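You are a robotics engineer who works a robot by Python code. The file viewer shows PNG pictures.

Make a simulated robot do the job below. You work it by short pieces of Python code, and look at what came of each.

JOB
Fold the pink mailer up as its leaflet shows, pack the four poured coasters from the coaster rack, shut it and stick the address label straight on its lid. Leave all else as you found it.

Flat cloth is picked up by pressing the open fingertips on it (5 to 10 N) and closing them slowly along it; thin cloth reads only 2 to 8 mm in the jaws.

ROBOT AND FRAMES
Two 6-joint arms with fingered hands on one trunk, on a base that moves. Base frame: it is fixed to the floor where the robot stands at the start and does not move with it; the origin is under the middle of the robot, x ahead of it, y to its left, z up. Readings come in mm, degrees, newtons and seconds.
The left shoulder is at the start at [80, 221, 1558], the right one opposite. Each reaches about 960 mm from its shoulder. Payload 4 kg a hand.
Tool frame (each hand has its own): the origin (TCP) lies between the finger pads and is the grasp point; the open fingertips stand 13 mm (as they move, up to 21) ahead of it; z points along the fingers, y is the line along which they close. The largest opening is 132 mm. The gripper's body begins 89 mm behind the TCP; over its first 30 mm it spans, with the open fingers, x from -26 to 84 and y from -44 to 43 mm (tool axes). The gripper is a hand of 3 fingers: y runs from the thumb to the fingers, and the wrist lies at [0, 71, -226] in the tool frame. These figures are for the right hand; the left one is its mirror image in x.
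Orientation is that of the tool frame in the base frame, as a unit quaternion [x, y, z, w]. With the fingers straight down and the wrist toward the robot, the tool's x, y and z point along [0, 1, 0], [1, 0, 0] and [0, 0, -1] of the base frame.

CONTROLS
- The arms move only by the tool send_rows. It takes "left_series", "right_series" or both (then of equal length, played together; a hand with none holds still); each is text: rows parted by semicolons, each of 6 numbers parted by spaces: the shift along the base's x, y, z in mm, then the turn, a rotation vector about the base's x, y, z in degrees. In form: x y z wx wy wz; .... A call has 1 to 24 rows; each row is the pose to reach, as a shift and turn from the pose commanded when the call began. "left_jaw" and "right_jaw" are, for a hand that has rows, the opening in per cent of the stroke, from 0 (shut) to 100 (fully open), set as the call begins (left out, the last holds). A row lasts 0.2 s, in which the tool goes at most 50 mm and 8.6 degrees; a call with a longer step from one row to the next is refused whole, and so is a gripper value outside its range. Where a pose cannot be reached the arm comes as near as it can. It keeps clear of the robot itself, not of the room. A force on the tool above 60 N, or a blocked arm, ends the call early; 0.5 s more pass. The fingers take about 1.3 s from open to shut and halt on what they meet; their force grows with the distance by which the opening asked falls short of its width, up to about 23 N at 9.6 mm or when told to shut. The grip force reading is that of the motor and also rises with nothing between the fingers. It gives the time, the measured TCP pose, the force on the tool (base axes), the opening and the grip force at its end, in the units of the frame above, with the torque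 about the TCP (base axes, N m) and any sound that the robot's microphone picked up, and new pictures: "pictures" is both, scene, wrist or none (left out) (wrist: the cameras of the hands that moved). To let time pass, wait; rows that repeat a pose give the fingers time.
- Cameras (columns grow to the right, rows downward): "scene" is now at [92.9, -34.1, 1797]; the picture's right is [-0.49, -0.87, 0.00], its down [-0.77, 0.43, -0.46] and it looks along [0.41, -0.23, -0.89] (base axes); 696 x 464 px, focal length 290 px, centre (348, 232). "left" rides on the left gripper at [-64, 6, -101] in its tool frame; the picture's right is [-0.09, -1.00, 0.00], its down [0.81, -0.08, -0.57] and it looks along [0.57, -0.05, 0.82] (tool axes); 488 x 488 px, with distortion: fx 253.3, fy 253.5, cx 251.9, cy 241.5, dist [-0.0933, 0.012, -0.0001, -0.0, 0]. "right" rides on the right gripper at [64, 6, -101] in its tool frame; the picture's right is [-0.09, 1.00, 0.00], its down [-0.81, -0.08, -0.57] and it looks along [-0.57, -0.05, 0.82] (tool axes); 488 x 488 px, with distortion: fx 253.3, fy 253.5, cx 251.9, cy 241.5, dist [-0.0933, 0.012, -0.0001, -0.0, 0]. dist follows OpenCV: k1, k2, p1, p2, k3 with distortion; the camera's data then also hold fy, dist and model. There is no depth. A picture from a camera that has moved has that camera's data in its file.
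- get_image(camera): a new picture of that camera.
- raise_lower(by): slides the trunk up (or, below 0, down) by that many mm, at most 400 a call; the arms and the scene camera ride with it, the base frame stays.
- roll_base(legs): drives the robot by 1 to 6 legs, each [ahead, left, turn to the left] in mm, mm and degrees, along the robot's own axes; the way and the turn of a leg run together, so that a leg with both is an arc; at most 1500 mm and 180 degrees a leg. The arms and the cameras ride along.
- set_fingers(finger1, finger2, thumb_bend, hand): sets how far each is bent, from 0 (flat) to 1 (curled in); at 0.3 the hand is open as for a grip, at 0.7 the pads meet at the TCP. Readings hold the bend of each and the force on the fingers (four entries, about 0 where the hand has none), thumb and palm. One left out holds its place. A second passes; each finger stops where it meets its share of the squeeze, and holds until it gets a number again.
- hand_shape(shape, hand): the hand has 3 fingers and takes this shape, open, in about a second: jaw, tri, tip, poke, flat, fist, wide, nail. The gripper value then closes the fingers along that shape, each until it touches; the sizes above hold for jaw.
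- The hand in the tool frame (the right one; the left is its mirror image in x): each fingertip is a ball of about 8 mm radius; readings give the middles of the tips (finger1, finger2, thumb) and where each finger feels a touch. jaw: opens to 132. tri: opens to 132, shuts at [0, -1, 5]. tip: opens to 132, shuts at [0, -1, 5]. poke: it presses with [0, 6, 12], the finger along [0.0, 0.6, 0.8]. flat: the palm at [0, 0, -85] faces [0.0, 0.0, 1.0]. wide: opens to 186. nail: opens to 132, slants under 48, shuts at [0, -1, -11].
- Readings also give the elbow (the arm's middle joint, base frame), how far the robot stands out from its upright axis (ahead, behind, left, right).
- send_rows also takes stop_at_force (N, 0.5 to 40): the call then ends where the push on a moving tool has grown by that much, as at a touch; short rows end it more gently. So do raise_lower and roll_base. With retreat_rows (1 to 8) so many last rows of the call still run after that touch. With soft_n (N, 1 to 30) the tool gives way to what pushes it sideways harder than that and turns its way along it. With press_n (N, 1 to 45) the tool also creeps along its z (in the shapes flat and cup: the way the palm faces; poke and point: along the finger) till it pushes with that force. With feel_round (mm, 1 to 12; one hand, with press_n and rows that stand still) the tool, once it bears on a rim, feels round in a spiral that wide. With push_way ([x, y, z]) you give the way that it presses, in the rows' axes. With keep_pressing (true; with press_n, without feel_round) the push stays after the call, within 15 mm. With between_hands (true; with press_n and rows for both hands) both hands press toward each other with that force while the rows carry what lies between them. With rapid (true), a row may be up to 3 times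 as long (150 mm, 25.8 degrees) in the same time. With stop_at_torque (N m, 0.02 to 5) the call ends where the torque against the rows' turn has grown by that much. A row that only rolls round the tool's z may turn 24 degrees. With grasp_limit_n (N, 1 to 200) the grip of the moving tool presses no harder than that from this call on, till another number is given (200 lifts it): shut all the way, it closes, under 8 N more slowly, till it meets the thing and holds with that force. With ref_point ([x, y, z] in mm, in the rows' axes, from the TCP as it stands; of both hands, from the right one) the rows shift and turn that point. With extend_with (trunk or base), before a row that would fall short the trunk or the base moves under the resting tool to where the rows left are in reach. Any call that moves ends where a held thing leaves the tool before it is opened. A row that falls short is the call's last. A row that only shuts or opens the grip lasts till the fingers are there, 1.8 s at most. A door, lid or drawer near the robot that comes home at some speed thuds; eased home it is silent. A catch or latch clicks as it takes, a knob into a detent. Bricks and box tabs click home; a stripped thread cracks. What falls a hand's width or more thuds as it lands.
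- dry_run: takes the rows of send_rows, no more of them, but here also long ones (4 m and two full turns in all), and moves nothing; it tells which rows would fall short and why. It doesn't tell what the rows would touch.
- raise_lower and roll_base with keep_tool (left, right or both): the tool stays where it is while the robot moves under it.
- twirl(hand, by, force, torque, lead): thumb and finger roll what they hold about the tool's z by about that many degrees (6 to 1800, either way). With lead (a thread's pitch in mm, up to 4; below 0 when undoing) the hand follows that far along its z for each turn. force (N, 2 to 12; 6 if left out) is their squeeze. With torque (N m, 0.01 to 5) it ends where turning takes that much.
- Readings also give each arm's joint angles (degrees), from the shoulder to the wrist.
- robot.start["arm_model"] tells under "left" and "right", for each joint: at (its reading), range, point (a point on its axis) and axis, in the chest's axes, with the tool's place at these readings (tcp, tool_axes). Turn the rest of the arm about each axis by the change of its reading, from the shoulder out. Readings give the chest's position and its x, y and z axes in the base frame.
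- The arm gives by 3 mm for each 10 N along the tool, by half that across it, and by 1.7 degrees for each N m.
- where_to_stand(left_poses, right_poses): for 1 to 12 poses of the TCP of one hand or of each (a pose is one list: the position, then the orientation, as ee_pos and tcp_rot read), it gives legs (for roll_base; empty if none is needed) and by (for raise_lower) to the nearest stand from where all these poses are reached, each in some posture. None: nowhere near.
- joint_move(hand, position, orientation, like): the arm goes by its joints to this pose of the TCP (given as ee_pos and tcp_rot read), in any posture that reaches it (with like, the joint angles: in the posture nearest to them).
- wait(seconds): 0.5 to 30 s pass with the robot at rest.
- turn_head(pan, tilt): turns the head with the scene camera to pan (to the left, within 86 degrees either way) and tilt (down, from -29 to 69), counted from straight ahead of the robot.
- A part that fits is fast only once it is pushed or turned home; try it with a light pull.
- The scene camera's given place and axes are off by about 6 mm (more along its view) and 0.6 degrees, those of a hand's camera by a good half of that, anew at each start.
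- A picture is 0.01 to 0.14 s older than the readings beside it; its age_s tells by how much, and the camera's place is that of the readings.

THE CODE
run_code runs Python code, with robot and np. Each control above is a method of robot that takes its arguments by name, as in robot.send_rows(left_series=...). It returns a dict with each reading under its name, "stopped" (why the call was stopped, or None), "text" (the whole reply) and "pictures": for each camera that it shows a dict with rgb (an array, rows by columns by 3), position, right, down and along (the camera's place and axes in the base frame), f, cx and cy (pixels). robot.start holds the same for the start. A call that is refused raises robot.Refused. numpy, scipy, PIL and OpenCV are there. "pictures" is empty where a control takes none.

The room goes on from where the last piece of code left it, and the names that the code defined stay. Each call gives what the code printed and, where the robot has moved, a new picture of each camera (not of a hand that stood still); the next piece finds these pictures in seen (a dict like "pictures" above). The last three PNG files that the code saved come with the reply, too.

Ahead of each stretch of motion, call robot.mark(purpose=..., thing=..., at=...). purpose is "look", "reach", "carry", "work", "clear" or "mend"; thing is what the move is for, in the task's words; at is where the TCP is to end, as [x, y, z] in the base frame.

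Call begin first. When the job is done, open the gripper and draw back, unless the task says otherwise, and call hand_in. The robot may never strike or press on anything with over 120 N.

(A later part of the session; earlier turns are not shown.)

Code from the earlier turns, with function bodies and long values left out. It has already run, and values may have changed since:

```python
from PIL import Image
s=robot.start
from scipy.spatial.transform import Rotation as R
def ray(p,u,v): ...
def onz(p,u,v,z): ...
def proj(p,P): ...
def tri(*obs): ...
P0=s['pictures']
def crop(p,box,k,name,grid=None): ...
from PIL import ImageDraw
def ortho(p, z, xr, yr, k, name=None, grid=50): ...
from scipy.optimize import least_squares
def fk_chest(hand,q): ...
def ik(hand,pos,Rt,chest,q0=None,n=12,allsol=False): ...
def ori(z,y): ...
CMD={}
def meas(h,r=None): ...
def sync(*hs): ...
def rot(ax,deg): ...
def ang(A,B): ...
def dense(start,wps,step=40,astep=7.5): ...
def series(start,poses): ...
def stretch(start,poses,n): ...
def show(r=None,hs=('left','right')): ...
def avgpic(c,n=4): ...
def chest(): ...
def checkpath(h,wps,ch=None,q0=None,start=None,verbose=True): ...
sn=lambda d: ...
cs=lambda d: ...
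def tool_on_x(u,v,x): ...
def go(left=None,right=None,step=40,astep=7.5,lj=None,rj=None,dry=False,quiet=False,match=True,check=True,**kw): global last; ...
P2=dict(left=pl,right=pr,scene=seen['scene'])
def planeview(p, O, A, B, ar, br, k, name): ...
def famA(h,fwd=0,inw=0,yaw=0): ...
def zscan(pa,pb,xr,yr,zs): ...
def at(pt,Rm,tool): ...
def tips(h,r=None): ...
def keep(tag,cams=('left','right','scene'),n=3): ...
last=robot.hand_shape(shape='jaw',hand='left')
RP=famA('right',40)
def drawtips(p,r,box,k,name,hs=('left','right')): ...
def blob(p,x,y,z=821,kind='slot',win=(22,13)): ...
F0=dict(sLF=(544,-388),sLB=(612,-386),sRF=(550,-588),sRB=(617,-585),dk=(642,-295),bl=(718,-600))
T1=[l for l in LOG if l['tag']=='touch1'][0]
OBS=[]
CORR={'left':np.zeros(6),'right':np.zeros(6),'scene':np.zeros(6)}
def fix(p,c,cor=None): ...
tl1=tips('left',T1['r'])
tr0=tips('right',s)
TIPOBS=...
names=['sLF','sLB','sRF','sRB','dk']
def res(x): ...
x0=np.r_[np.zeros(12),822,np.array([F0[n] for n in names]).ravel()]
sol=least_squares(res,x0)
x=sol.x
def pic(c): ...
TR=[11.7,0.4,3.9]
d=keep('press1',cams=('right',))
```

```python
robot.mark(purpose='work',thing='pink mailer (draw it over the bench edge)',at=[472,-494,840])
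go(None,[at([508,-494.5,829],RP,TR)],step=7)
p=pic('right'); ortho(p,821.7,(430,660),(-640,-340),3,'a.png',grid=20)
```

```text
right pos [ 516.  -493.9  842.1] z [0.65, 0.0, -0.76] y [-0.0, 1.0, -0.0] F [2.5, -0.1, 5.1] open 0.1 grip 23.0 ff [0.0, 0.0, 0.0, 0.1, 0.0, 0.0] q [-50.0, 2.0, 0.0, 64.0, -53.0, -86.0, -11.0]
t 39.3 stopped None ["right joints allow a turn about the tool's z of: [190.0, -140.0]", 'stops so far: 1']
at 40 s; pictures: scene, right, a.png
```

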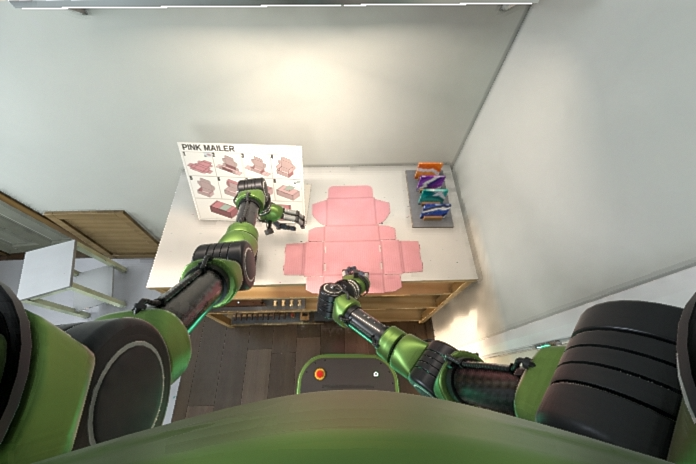

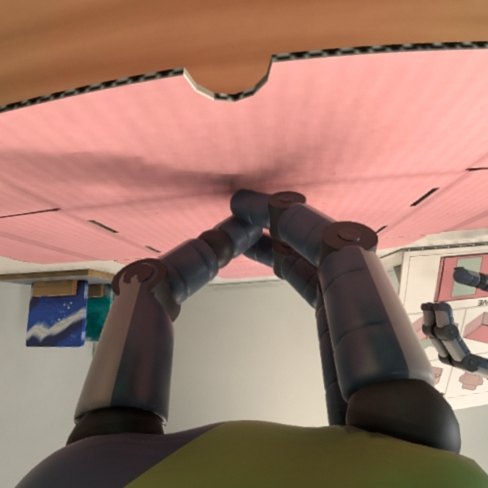

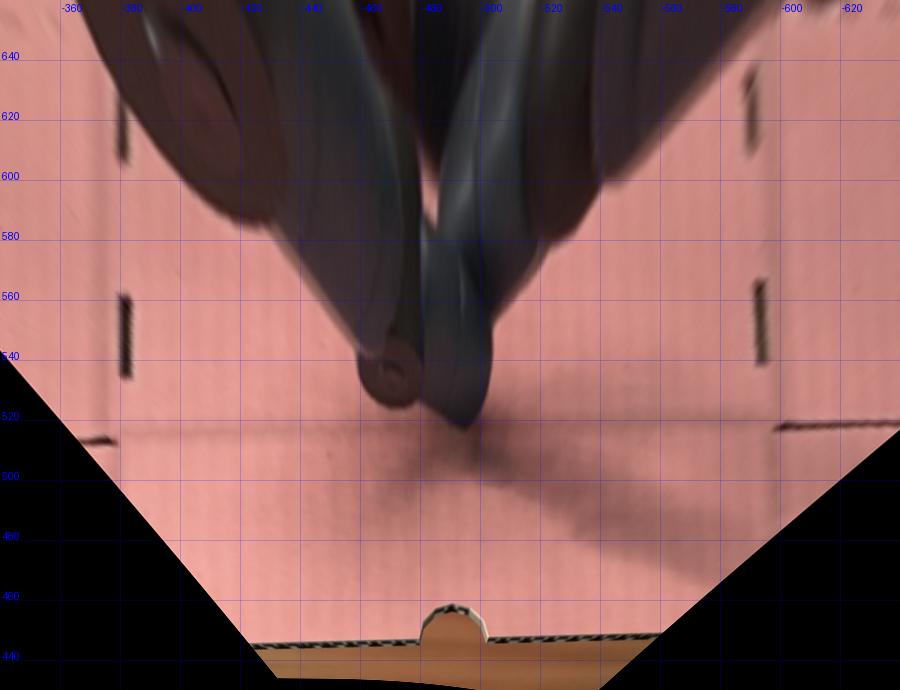

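```python
def lineori(h,a,b,fwd,yaw=1.45):
    """orientation with tool line a(thumb)->b(finger) horizontal along the box's v axis, pitched fwd about it"""
    l=np.array(b,float)-a;l/=np.linalg.norm(l);z=np.array([0,0,1.])-l*l[2];z/=np.linalg.norm(z)
    T=np.stack([np.cross(l,z),l,z],1)
    return rot([0,0,1],yaw)@famA(h,fwd)@T.T
BOX=dict(c=np.array([581.4,-487.9]),yaw=1.45,z=821.7)
def W(u,v,w=0):
    a=np.radians(BOX['yaw']);return np.array([BOX['c'][0]+u*np.cos(a)-v*np.sin(a),BOX['c'][1]+u*np.sin(a)+v*np.cos(a),BOX['z']+w])
def Lc(P):
    a=np.radians(BOX['yaw']);P=np.array(P,float);d=P[...,:2]-BOX['c'];return np.stack([d[...,0]*np.cos(a)+d[...,1]*np.sin(a),-d[...,0]*np.sin(a)+d[...,1]*np.cos(a),P[...,2]-BOX['z']],-1)
def touch(r=None): print([l for l in (r or last)['text'].split('\n') if 'touch' in l or 'feel' in l])
TH=np.array([0.6,-75,3.6]);F1=np.array([11.7,74.9,5.5]);MID=(TH+F1)/2
RO=lineori('right',TH,F1,35)
robot.mark(purpose='mend',thing='pink mailer floor (press with the pads)',at=list(at(W(-54,0,8),RO,MID)[0]))
go(None,[(CMD['right'][0]+[0,0,16],None,16)],quiet=True)
go(None,[at(W(-54,0,24),RO,MID)+(4,),at(W(-54,0,15),RO,MID)+(4,)],rj=100,astep=2)
print(Lc(tips('right')))
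go(None,[at(W(-54,0,4),RO,MID)],step=3,stop_at_force=4)
print(Lc(tips('right'))); touch()
```

```text
right pos [ 529.3 -491.6  844.9] z [0.57, 0.03, -0.82] y [0.03, 1.0, 0.05] F [0.0, -0.3, -1.2] open 131.4 grip 0.1 ff [0.0, 0.0, 0.0, 0.0, 0.0, 0.0] q [-46.0, 4.0, 0.0, 66.0, -48.0, -85.0, -18.0]
t 43.9 stopped None ["right joints allow a turn about the tool's z of: [210.0, -130.0]", 'stops so far: 1']
[[-55.4  70.7  15.3]
 [-35.4  70.7  29.9]
 [-54.2 -77.9  15.8]]
right pos [ 529.9 -492.1  838.2] z [0.57, 0.03, -0.82] y [0.03, 1.0, 0.05] F [0.3, 0.8, 1.0] open 131.3 grip 0.2 ff [0.0, 0.0, 0.0, 0.0, 0.8, 0.0] q [-46.0, 4.0, 0.0, 64.0, -48.0, -84.0, -17.0]
t 45.3 stopped stopped in row 4 (right hand): the force on the tool changed by as much as was asked; the commanded pose now lies on the row's line, as far along as the tool got ["right joints allow a turn about the tool's z of: [200.0, -130.0]", 'stops so far: 1', "stopped in row 4 (right hand): the force on the tool changed by as much as was asked; the commanded pose now lies on the row's line, as far along as the tool got"]
[[-53.5  71.6   8.3]
 [-34.8  70.2  23.1]
 [-53.6 -78.4   9.3]]
['right_touch: [-, -, [5.0, -77.9, 11.4]]']
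at 45 s; pictures: scene, right
```

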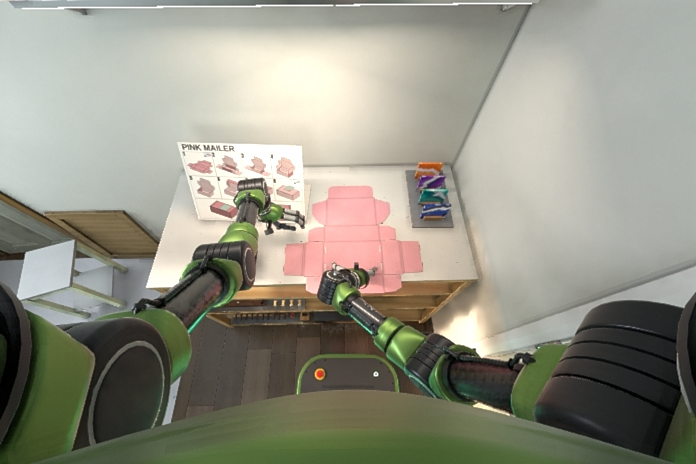

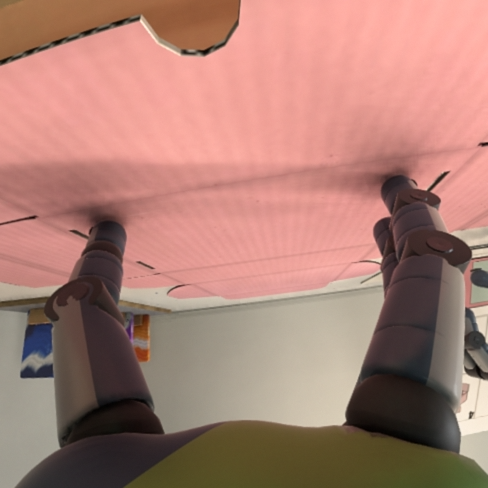

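```python
robot.mark(purpose='work',thing='pink mailer (draw it over the bench edge)',at=list(at(W(-116,0,6),RO,MID)[0]))
go(None,[at(W(-54,-3,6),RO,MID)+(3,),at(W(-92,-3,6),RO,MID)+(8,)])
print(Lc(tips('right'))); touch()
p=pic('right'); ortho(p,821.7,(390,660),(-640,-340),3,'a.png',grid=20)
```

```text
right pos [ 491.9 -492.3  837.2] z [0.58, 0.02, -0.81] y [0.02, 1.0, 0.04] F [2.5, -0.2, 6.2] open 131.6 grip 0.1 ff [0.9, 0.1, 0.1, 0.0, 5.2, 0.1] q [-50.0, 0.0, 0.0, 69.0, -47.0, -88.0, -14.0]
t 47.2 stopped None ["right joints allow a turn about the tool's z of: [200.0, -140.0]", 'stops so far: 1']
[[-92.5  72.7   7.4]
 [-73.1  71.   21.6]
 [-91.3 -77.7   8.9]]
['right_touch: [[15.9, 77.2, 11.2], -, [5.1, -82.1, 9.8]]']
at 47 s; pictures: scene, right, a.png
```

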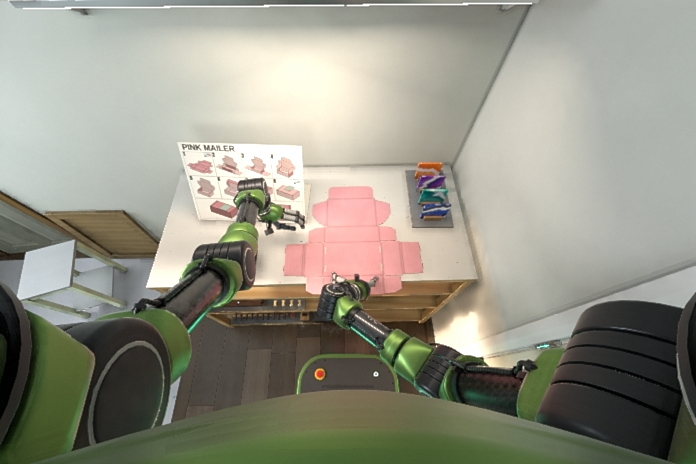

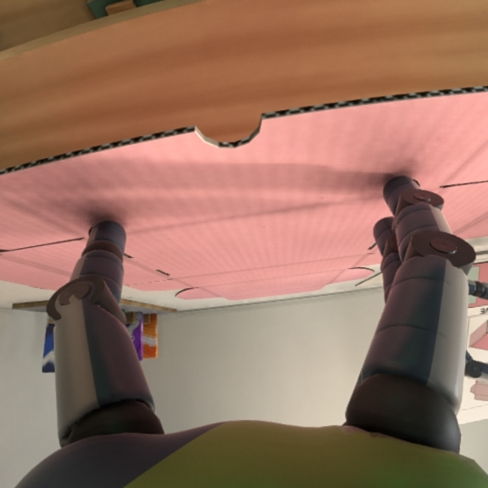

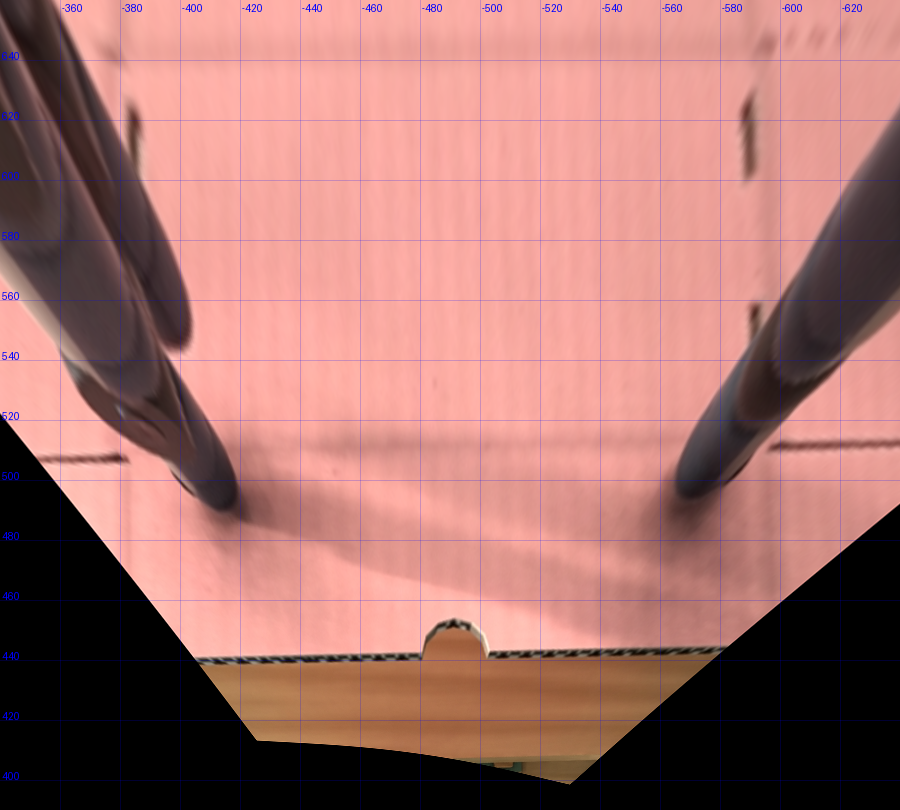

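```python
BOX['c']=np.array([576.4,-488.2])
def famC(p,yaw=0): return rot([0,0,1],BOX['yaw']+yaw)@ori([cs(p),0,-sn(p)],[sn(p),0,cs(p)])
for yaw in (0,12,25):
    w=[(CMD['right'][0]+[-15,0,25],None),(W(-175,-15,45),famC(35,yaw)@rot([0,0,1],-40)),(W(-165,-5,5),famC(12,yaw)),(W(-117,0,0),famC(12,yaw)),(W(-174,0,0),famC(12,yaw)),(W(-162,0,100),famC(25,yaw))]
    checkpath('right',w); go(None,w,dry=True)
print(famC(35)@rot([0,0,1],-40),famC(35)@rot([0,0,1],40),CMD['right'][1])
```

```text
right worst 0.0 end q [-63. -22.   0.  99. -24. -66.  69.] min [-74. -22.   0.  59. -52. -92. -17.] max [-52.  -3.   0.  99. -24. -42. 106.]
every row is in reach
right fingertips at the last pose, as now bent (base frame): [[449.0, -478.0, 987.0], [450.0, -502.0, 987.0], [386.0, -492.0, 852.0]]
right worst 0.0 end q [-57. -26.   0. 101. -20. -58.  51.] min [-68. -26.   0.  63. -54. -91. -17.] max [-52.  -3.   0. 101. -20. -29.  95.]
every row is in reach
right fingertips at the last pose, as now bent (base frame): [[446.0, -471.0, 987.0], [452.0, -495.0, 987.0], [387.0, -498.0, 852.0]]
right worst 0.0 end q [-46. -29.   0. 103. -10. -51.  25.] min [-57. -29.   0.  65. -52. -91. -17.] max [-39.  -3.   0. 103. -10. -15.  73.]
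every row is in reach
right fingertips at the last pose, as now bent (base frame): [[441.0, -465.0, 987.0], [451.0, -486.0, 987.0], [389.0, -504.0, 852.0]]
[[-0.4  0.4  0.8]
 [ 0.8  0.7  0. ]
 [-0.5  0.6 -0.6]] [[ 0.3  0.5  0.8]
 [ 0.8 -0.6  0. ]
 [ 0.5  0.6 -0.6]] [[-0.8  0.   0.6]
 [ 0.1  1.   0. ]
 [-0.6  0.1 -0.8]]
at 47 s; pictures: scene
```

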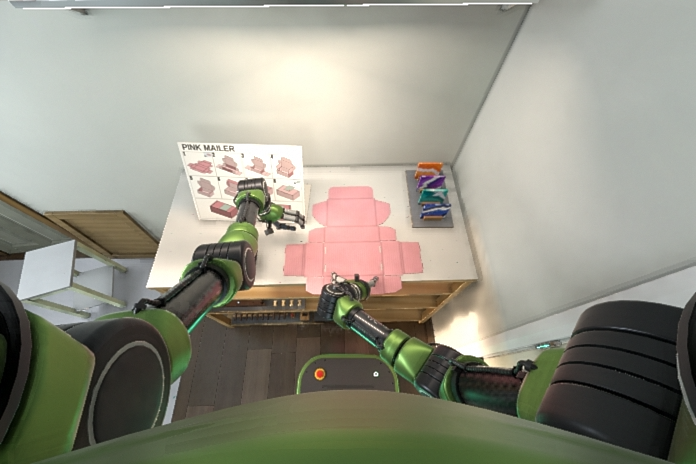

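```python
def toolpt(p,r,h,u,v,x):
    pt,Rt=meas(h,r);o,d=ray(p,u,v);o=Rt.T@(o-pt);d=Rt.T@d;return o+d*(x-o[0])/d[0]
pO=fix(P0['right'],'right');pS=fix(T1['right'],'right');pQ=fix(T1['left'],'left')
for nm,p,r,h,sg,L in [('open',pO,s,'right',1,[(438,245,24),(417,196,21),(74,294,12),(102,253,0)]),('25',pQ,T1['r'],'left',-1,[(101,232,24),(165,190,21),(413,276,12),(338,247,0)]),('shut',pS,T1['r'],'right',1,[(350,235,24),(288,199,21),(137,272,12),(213,246,0)])]:
    print(nm,[toolpt(p,r,h,u,v,sg*x)[1:] for u,v,x in L])
crop(seen['scene'],(290,250,400,340),10,'a.png')
crop(T1['scene'],(220,165,330,255),10,'b.png')
```

```text
open [array([ 53.8, -52.9]), array([ 67.6, -18.6]), array([-56.3, -49.1]), array([-71.7,  -9.4])]
25 [array([ 44.5, -49.1]), array([ 37.7, -14.6]), array([-48.3, -44.4]), array([-35. , -13.8])]
shut [array([ 31.4, -47.1]), array([ 18.2, -15.9]), array([-35.2, -41.7]), array([-14.9, -13.2])]
at 47 s; pictures: a.png, b.png
```

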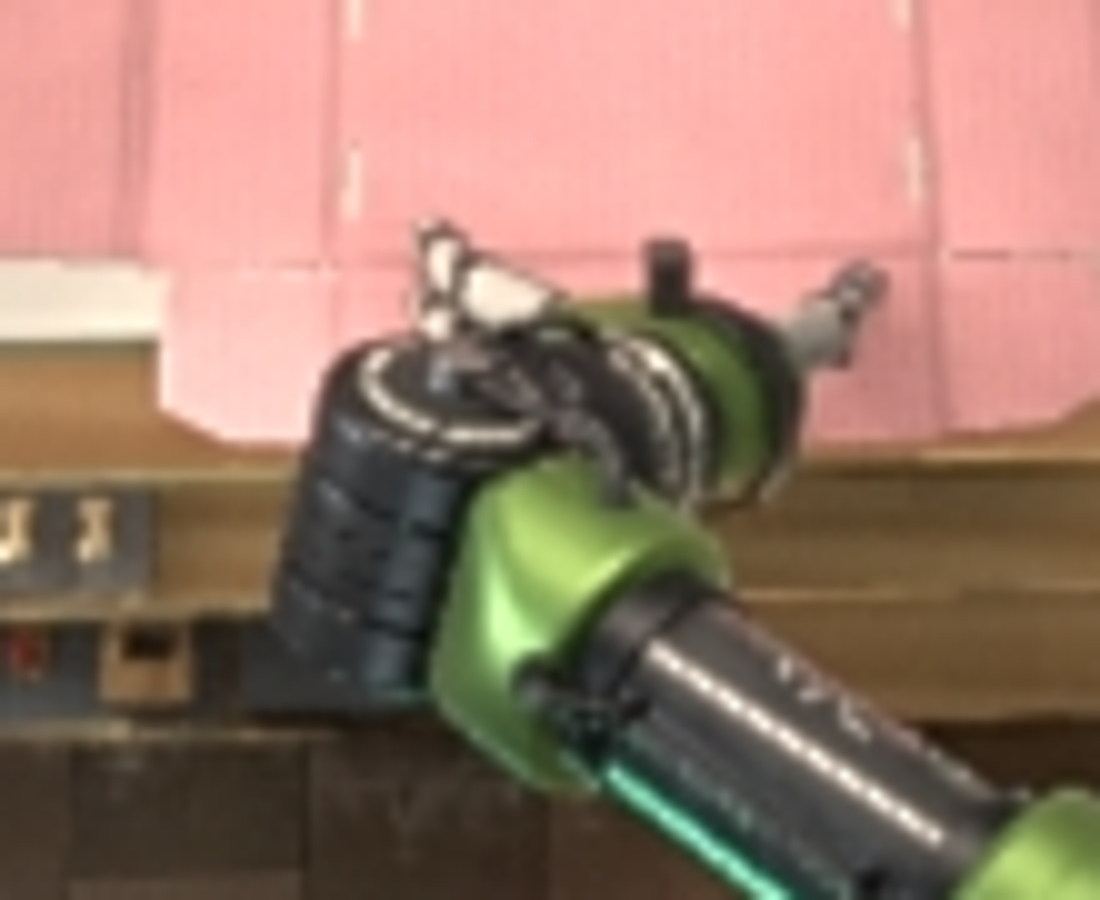

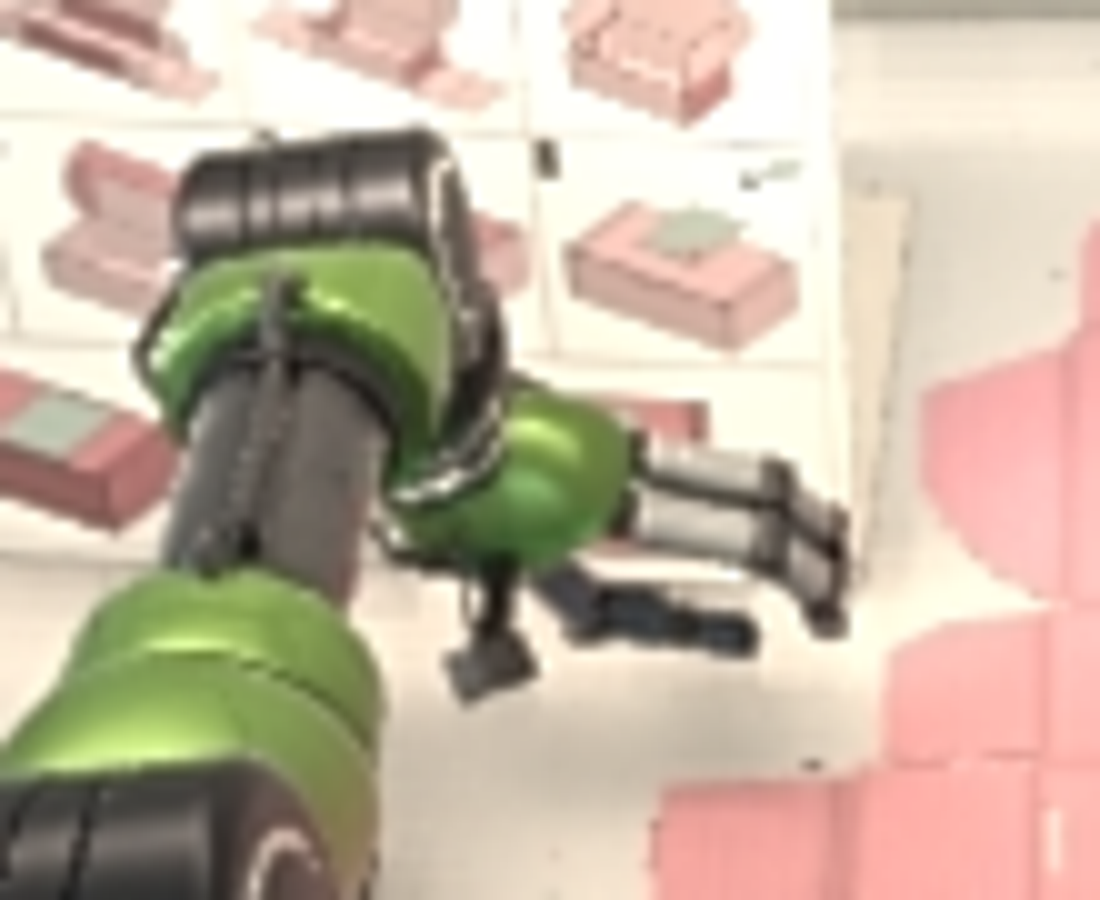

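```python
ST0=dict(F=0,B=0,lid=0,tuck=0,eFL=0,eFR=0,eBL=0,eBR=0,wL=0,wR=0,oL=0,oR=0,sL=0,sR=0,iL=0,iR=0)
ST=dict(ST0)
def child(fr,org,out,deg):
    """fr=(O,A,B,N); org,out in parent's 2D coords. child's A = out direction folded toward N, B along hinge"""
    O,A,B,N=fr;o=O+org[0]*A+org[1]*B;d=out[0]*A+out[1]*B
    hb=B if out[1]==0 else A
    return (o,d*cs(deg)+N*sn(deg),hb,N*cs(deg)-d*sn(deg))
def rect(a0,a1,b0,b1): return [(a0,b0),(a1,b0),(a1,b1),(a0,b1)]
def panels(st=None,tilt=None):
    st={**ST,**(st or {})};P={}
    base=(W(0,0,0),W(1,0)-W(0,0),W(0,1)-W(0,0),np.array([0,0,1.]))
    if tilt is not None: base=tilt(base)
    P['base']=(base,rect(-66.3,66.3,-107.5,107.5))
    for n,sg in (('F',-1),('B',1)):
        f=child(base,(sg*66.3,0),(sg,0),st[n]);P[n]=(f,rect(0,68,-104,104))
        for sd,s2 in (('L',1),('R',-1)):
            P['e'+n+sd]=(child(f,(0,s2*104),(0,s2),st['e'+n+sd]),[(0,2),(58,2),(62,6),(62,50),(38,63),(0,65)])
    lid=child(P['B'][0],(68,0),(1,0),st['lid']);P['lid']=(lid,rect(0,127,-97,97))
    P['tuck']=(child(lid,(127,0),(1,0),st['tuck']),[(0,-92),(48,-92),(60,-80),(60,80),(48,92),(0,92)])
    for sd,s2 in (('L',1),('R',-1)):
        P['w'+sd]=(child(lid,(0,s2*97),(0,s2),st['w'+sd]),[(0,1),(15,6),(30,17),(45,35),(58,57),(58,101),(0,121)])
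        o=child(base,(0,s2*107.5),(0,s2),st['o'+sd]);P['o'+sd]=(o,rect(0,69.5,-68,68))
        s_=child(o,(69.5,0),(1,0),st['s'+sd]);P['s'+sd]=(s_,rect(0,7,-63.5,63.5))
        P['i'+sd]=(child(s_,(7,0),(1,0),st['i'+sd]),[(0,-63.5),(66,-60.5),(66,60.5),(0,63.5)])
    return P
def pp(P,n,a,b,c=0):
    O,A,B,N=P[n][0];return O+a*A+b*B+c*N
def overlay(p,name,st=None,k=2.5,box=None,tilt=None,only=None,save=True):
    H_,W_=p['rgb'].shape[:2];box=box or (0,0,W_,H_)
    im=Image.fromarray(p['rgb']).crop(box).resize((int((box[2]-box[0])*k),int((box[3]-box[1])*k)),Image.BICUBIC);dr=ImageDraw.Draw(im)
    P=panels(st,tilt)
    for n,(fr,poly) in P.items():
        if only and n not in only: continue
        pts=np.array([pp(P,n,*q) for q in poly+poly[:1]])
        for a,b in zip(pts[:-1],pts[1:]):
            X=np.linspace(a,b,12);v=X-p['position'];ok=(v@p['along'])>.5*np.linalg.norm(v,axis=1)
            uv=(proj(p,X[ok])-box[:2]+.5)*k if ok.sum()>1 else []
            if len(uv): dr.line([tuple(q) for q in uv],fill=(0,90,255))
    for x in range(-(-box[0]//20)*20,box[2],20): X=(x-box[0]+.5)*k; dr.line([X,0,X,6],fill=(0,255,0)); dr.text((X+2,6),str(x),fill=(0,255,0))
    for y in range(-(-box[1]//20)*20,box[3],20): Y=(y-box[1]+.5)*k; dr.line([0,Y,6,Y],fill=(0,255,0)); dr.text((8,Y-4),str(y),fill=(0,255,0))
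    if save: im.save(name)
    return im
def handsph(h,opn,thumb=None):
    S=[]
    def dig(x,sg,o,nm):
        ty=np.interp(o,[0,3,132],[1,9.5,74.5])
        j2=(np.interp(ty,[1,24,50,74.5],[32,45,53,54]),np.interp(ty,[1,24,74.5],[-46,-47,-51]));j3=(np.interp(ty,[1,24,50,74.5],[18,37,56,68]),np.interp(ty,[1,24,74.5],[-15,-14,-17]))
        L=[((30,-88),14),(j2,13),(j3,10),((ty,4.5),9)]
        for i,((a,ra),(b,rb)) in enumerate(zip(L[:-1],L[1:])):
            for t in (0,.33,.66): S.append((x,sg*(a[0]+(b[0]-a[0])*t),a[1]+(b[1]-a[1])*t,ra+(rb-ra)*t,nm+str(i)))
        S.append((x,sg*ty,4.5,9,nm+'T'))
    dig(12,1,opn,'f1');dig(-12,1,opn,'f2');dig(0,-1,opn if thumb is None else thumb,'th')
    for y in (-18,0,18):
        for z in (-112,-130): S.append((0,y,z,28,'body'))
    S+=[(0,5,-150,38,'body'),(0,26,-172,42,'body'),(0,48,-199,42,'wrist'),(0,71,-226,60,'wrist'),(45,6,-115,10,'cam'),(69,6,-106,17,'cam')]
    A=np.array([a[:4] for a in S],float)
    if h=='left': A[:,0]*=-1
    return A,[a[4] for a in S]
def polydist(q,poly):
    poly=np.array(poly,float);a=poly;b=np.roll(poly,-1,0);e=b-a
    t=np.clip(((q[:,None]-a)*e).sum(2)/(e*e).sum(1),0,1);d=np.linalg.norm(q[:,None]-a-t[...,None]*e,axis=2).min(1)
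    cr=e[:,0]*(q[:,None,1]-a[:,1])-e[:,1]*(q[:,None,0]-a[:,0]);ins=(cr>=0).all(1)|(cr<=0).all(1)
    return np.where(ins,0,d)
def boxd(X,lo,hi): return np.linalg.norm(np.maximum(0,np.maximum(np.array(lo)-X,X-np.array(hi))),axis=1)
OBST={'rack':([700,-885,815],[990,-715,830]),'coasters':([735,-860,820],[960,-750,935]),'disp':([490,-125,820],[625,-5,895]),'wall':([-500,-1100,0],[1200,-965,2500]),'bwall':([1000,-1000,0],[1100,500,2500])}
def clear(h,pose,opn,st=None,tilt=None,lim=12,other=None,thumb=None):
    A,nm=handsph(h,opn,thumb);X=pose[0]+A[:,:3]@pose[1].T;r=A[:,3];out={}
    def put(n,d):
        i=np.argmin(d-r)
        if d[i]-r[i]<lim: out[n]=(round(float(d[i]-r[i])),nm[i])
    for n,((O,A_,B_,N),poly) in panels(st,tilt).items():
        v=X-O+.8*N;put(n,np.hypot(polydist(np.stack([v@A_,v@B_],1),poly),v@N)-.8)
    Xt=X.copy();Xt[:,0]+=(X[:,1]+490)*0.0227;put('table',boxd(Xt,[485.5,-925,700],[1010,235,820]))
    for n,(lo,hi) in OBST.items(): put(n,boxd(X,lo,hi))
    O=np.array([716,-308,820.]);A_=np.array([19,420,0.])/420.4;B_=np.array([155,-7,250.])/294.2;v=X-O
    put('leaflet',np.hypot(polydist(np.stack([v@A_,v@B_],1),rect(0,425,0,300)),v@np.cross(A_,B_)))
    if other is not None:
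        A2,n2=handsph('left' if h=='right' else 'right',other[1]);X2=other[0][0]+A2[:,:3]@other[0][1].T
        put('other',(np.linalg.norm(X[:,None]-X2[None],axis=2)-A2[:,3]).min(1))
    return out
def clearpath(h,wps,opn,st=None,start=None,**kw):
    res_={}
    for i,ps in enumerate(dense(start or CMD[h],[w[:2] for w in wps],10,5)):
        for n,(d_,m) in clear(h,ps,opn,st,**kw).items():
            if n not in res_ or d_<res_[n][0]: res_[n]=(d_,m,i)
    print(h,'clear',res_,'of',i+1)
RPn=famC(12,8)
w=[(CMD['right'][0]+[-20,0,30],None),(W(-175,-12,45),famC(35,8)@rot([0,0,1],-40)),(W(-170,-8,8),RPn),(W(-150,-4,0),RPn)]
for o in (132,50): clearpath('right',w,o,start=(CMD['right'][0]+[-7,0,10],CMD['right'][1]))
overlay(fix(seen['scene'],'scene'),'a.png',k=6,box=(260,170,450,310))
```

```text
right clear {} of 25
right clear {} of 25
at 47 s; pictures: a.png
```

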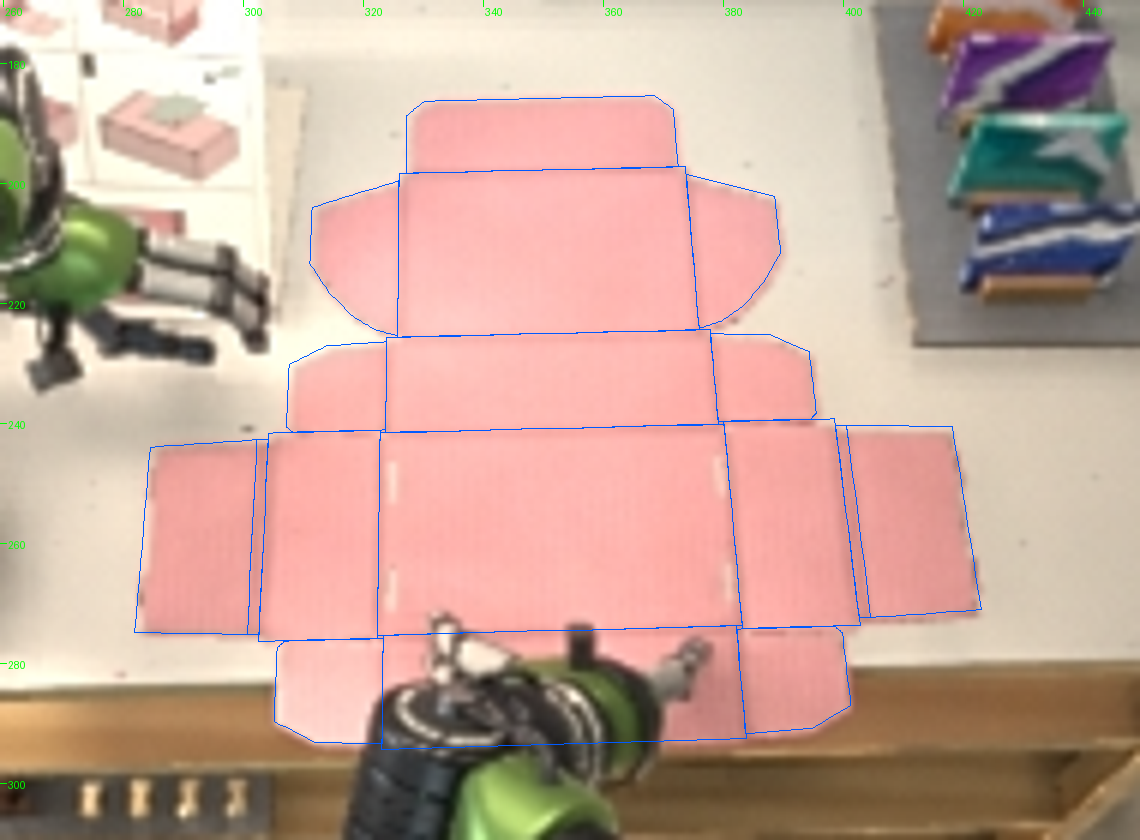

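```python
w=[(CMD['right'][0]+[-20,0,30],None),(W(-175,-12,45),famC(35,8)@rot([0,0,1],-40)),(W(-165,-8,6),RPn),(W(-117,0,-1),RPn,16)]
print(clear('right',w[-1][:2],46))
robot.mark(purpose='reach',thing='pink mailer front wall',at=list(w[-1][0]))
go(None,w,rj=35,astep=8)
print(Lc(tips('right')))
overlay(pic('right'),'a.png',k=2)
```

```text
{}
right pos [ 459.6 -490.7  819.8] z [0.96, 0.16, -0.21] y [0.2, 0.04, 0.98] F [0.1, -0.7, -0.5] open 46.6 grip 0.0 ff [0.0, 0.0, 0.1, 0.1, 0.0, 0.0] q [-56.0, -11.0, 0.0, 62.0, -53.0, -34.0, 87.0]
t 51.0 stopped None ["right joints allow a turn about the tool's z of: [30.0, -70.0]", 'stops so far: 1']
[[-107.3   13.2   27.3]
 [-104.4   -9.7   27.5]
 [-119.9    0.7  -34. ]]
at 51 s; pictures: scene, right, a.png
```

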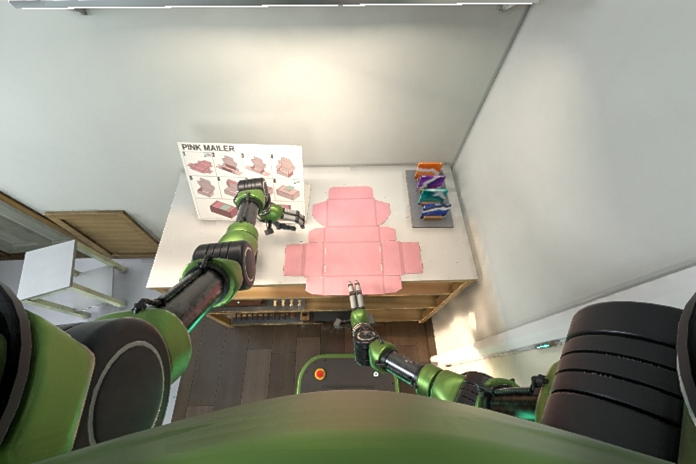

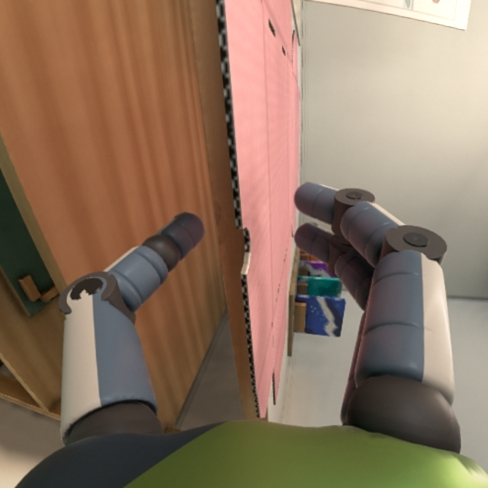

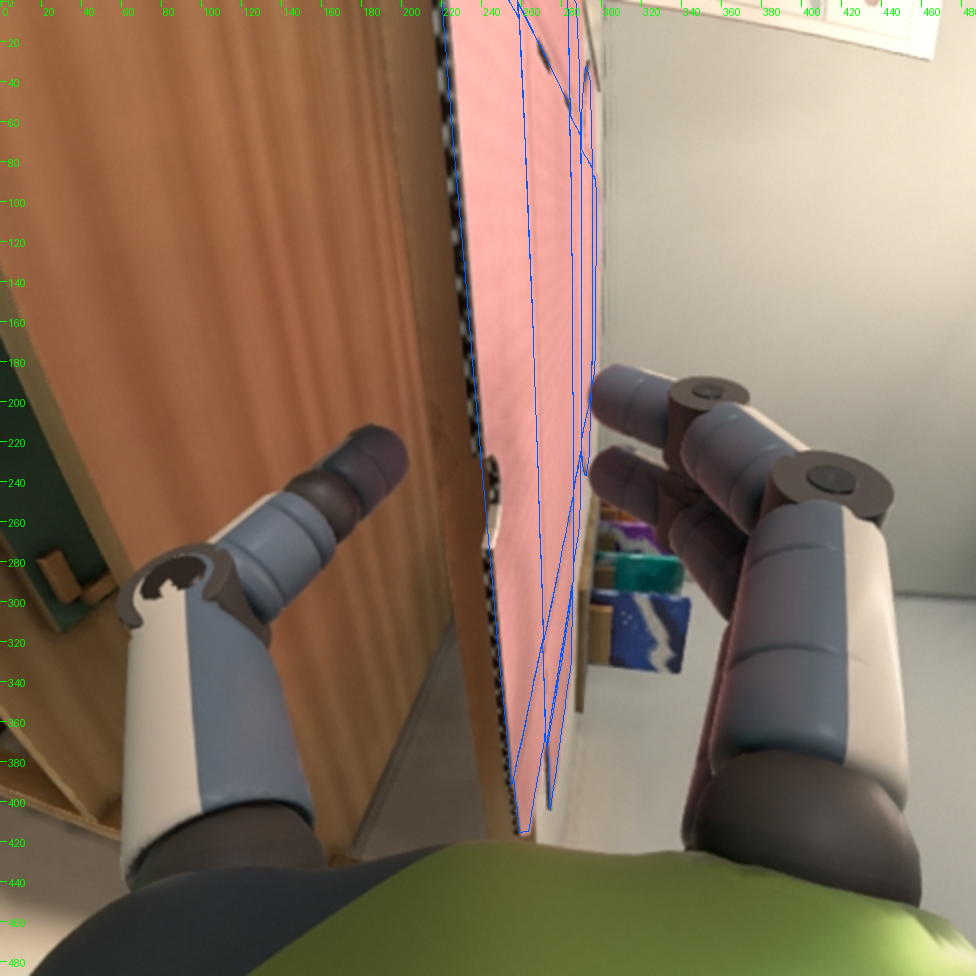

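```python
robot.mark(purpose='work',thing='pink mailer front wall (pinch, draw to bench edge)',at=list(W(-172,0,0)))
go(None,[(W(-117,0,0),None)],rj=0,grasp_limit_n=10)
print(last['right_fingertips']);touch()
if last['right_grip_force']<3: last=robot.wait(seconds=0.7); show(hs=['right'])
go(None,[(W(-172,0,0.5),None,14)])
print(last['right_fingertips']);touch()
BOX['c']=W(-55,0)[:2]
overlay(pic('left'),'a.png',k=2);overlay(pic('scene'),'b.png',k=6,box=(260,170,450,320))
```

```text
right pos [ 459.7 -489.7  821.8] z [0.96, 0.16, -0.21] y [0.21, 0.04, 0.98] F [-0.3, 0.7, 1.3] open 32.9 grip 0.0 ff [0.0, 0.0, 0.0, 0.1, 0.1, 0.0] q [-56.0, -12.0, 0.0, 63.0, -52.0, -34.0, 86.0]
t 51.8 stopped None ["right joints allow a turn about the tool's z of: [30.0, -70.0]", 'stops so far: 1']
[[12.0, 24.1, 5.3], [-12.1, 23.8, 5.1], [-0.1, -25.6, 3.9]]
[]
right pos [ 459.7 -489.3  821.9] z [0.96, 0.16, -0.21] y [0.21, 0.04, 0.98] F [-0.7, 0.5, -0.5] open 13.6 grip 0.1 ff [0.1, 0.1, 0.0, 0.0, 0.0, 0.0] q [-56.0, -12.0, 0.0, 63.0, -52.0, -34.0, 86.0]
t 52.6 stopped None ['stops so far: 1']
right pos [ 403.3 -493.5  822.7] z [0.96, 0.16, -0.21] y [0.21, 0.04, 0.98] F [0.7, -0.2, -0.5] open 0.0 grip 10.0 ff [5.0, 4.6, 0.0, 0.0, 9.4, 0.0] q [-71.0, -15.0, 0.0, 65.0, -53.0, -43.0, 99.0]
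t 54.3 stopped None ["right joints allow a turn about the tool's z of: [30.0, -80.0]", 'stops so far: 1']
[[12.7, 8.9, 4.8], [-11.5, 7.5, 4.8], [0.7, -6.3, 3.6]]
['right_touch: [[12.6, 3.5, 6.7], [-9.9, 3.0, 6.1], [-0.7, -0.7, 3.6]]']
at 54 s; pictures: scene, right, a.png, b.png
```

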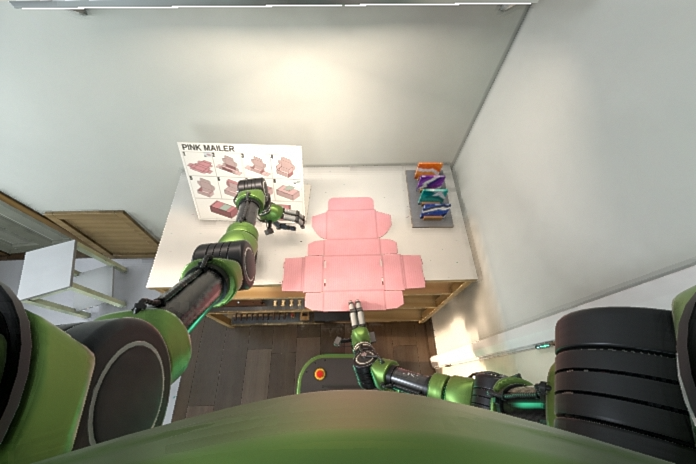

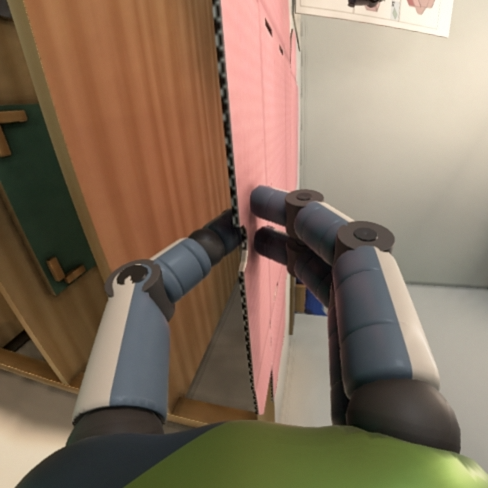

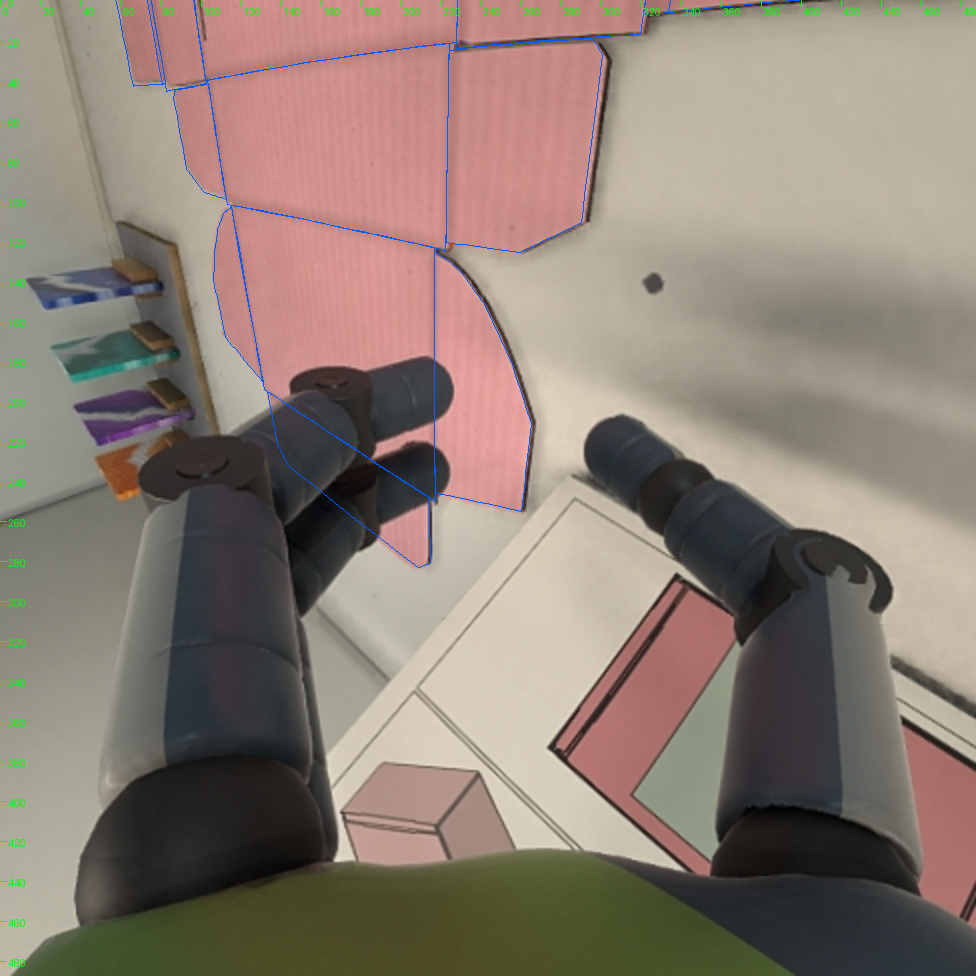

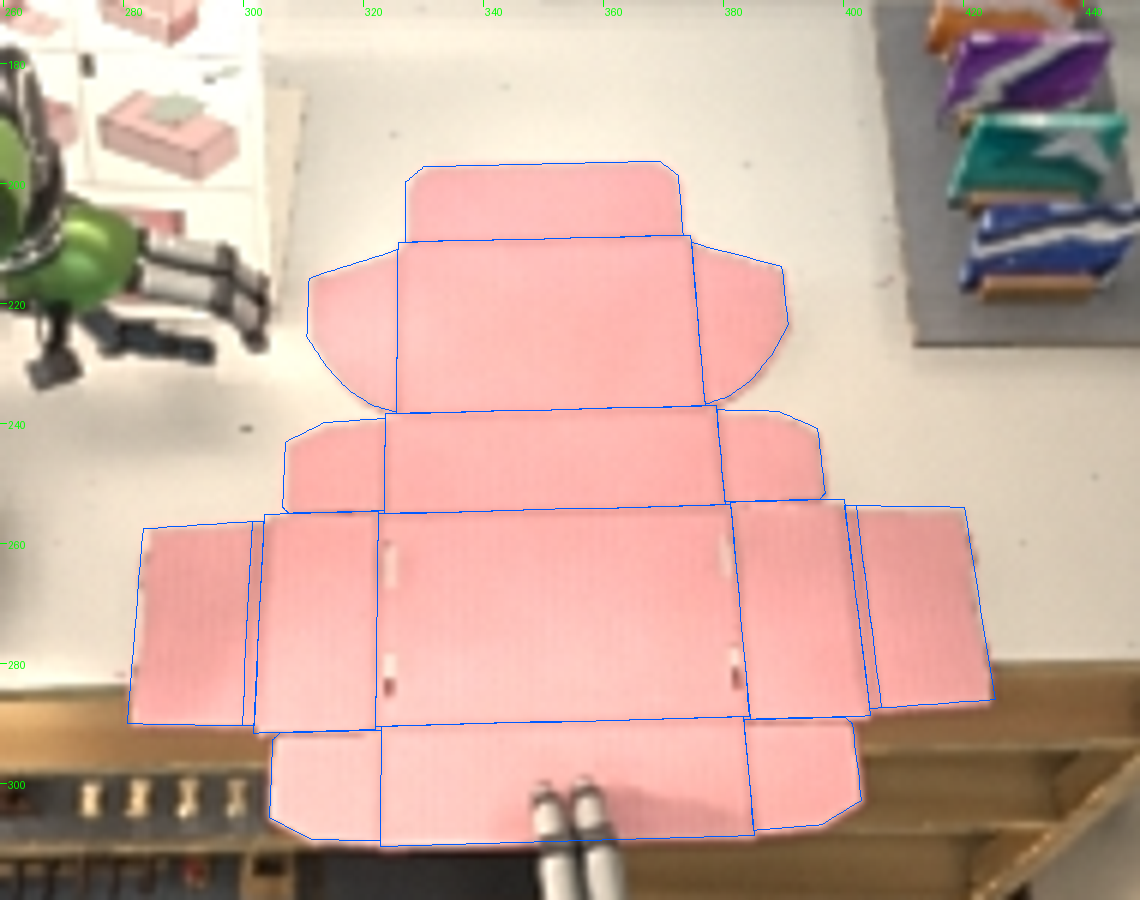

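```python
def liftpose(a): return (W(321-438*cs(a),0,0.5+438*sn(a)),rot(W(0,1)-W(0,0),a)@RPn)
robot.mark(purpose='work',thing='pink mailer (tilt up to get under the lid)',at=list(liftpose(12)[0]))
go(None,[liftpose(a) for a in (2,4,6,8,10,12)])
print(last['right_moment']);touch()
def tilter(u0,a):
    def f(b):
        Rm=rot(W(0,1)-W(0,0),a);c=W(u0,0,0);return (c+Rm@(b[0]-c),Rm@b[1],Rm@b[2],Rm@b[3])
    return f
d=keep('lift1',n=1)
overlay(d['left'],'a.png',k=2,tilt=tilter(321,12));overlay(d['right'],'b.png',k=2,tilt=tilter(321,12))
```

```text
right pos [ 413.6 -491.2  913. ] z [0.9, 0.16, -0.41] y [0.41, 0.04, 0.91] F [0.6, -0.6, -0.2] open 0.0 grip 10.2 ff [4.6, 4.2, 0.0, 0.0, 9.4, 0.1] q [-60.0, -25.0, 0.0, 99.0, -23.0, -57.0, 60.0]
t 55.9 stopped None ["right joints allow a turn about the tool's z of: [60.0, -250.0]", 'stops so far: 1']
[0.0, -0.03, -0.02]
['right_touch: [[12.6, 3.7, 6.7], [-10.9, 2.5, 6.2], [0.7, -0.9, 3.1]]']
at 56 s; pictures: scene, right, a.png, b.png
```

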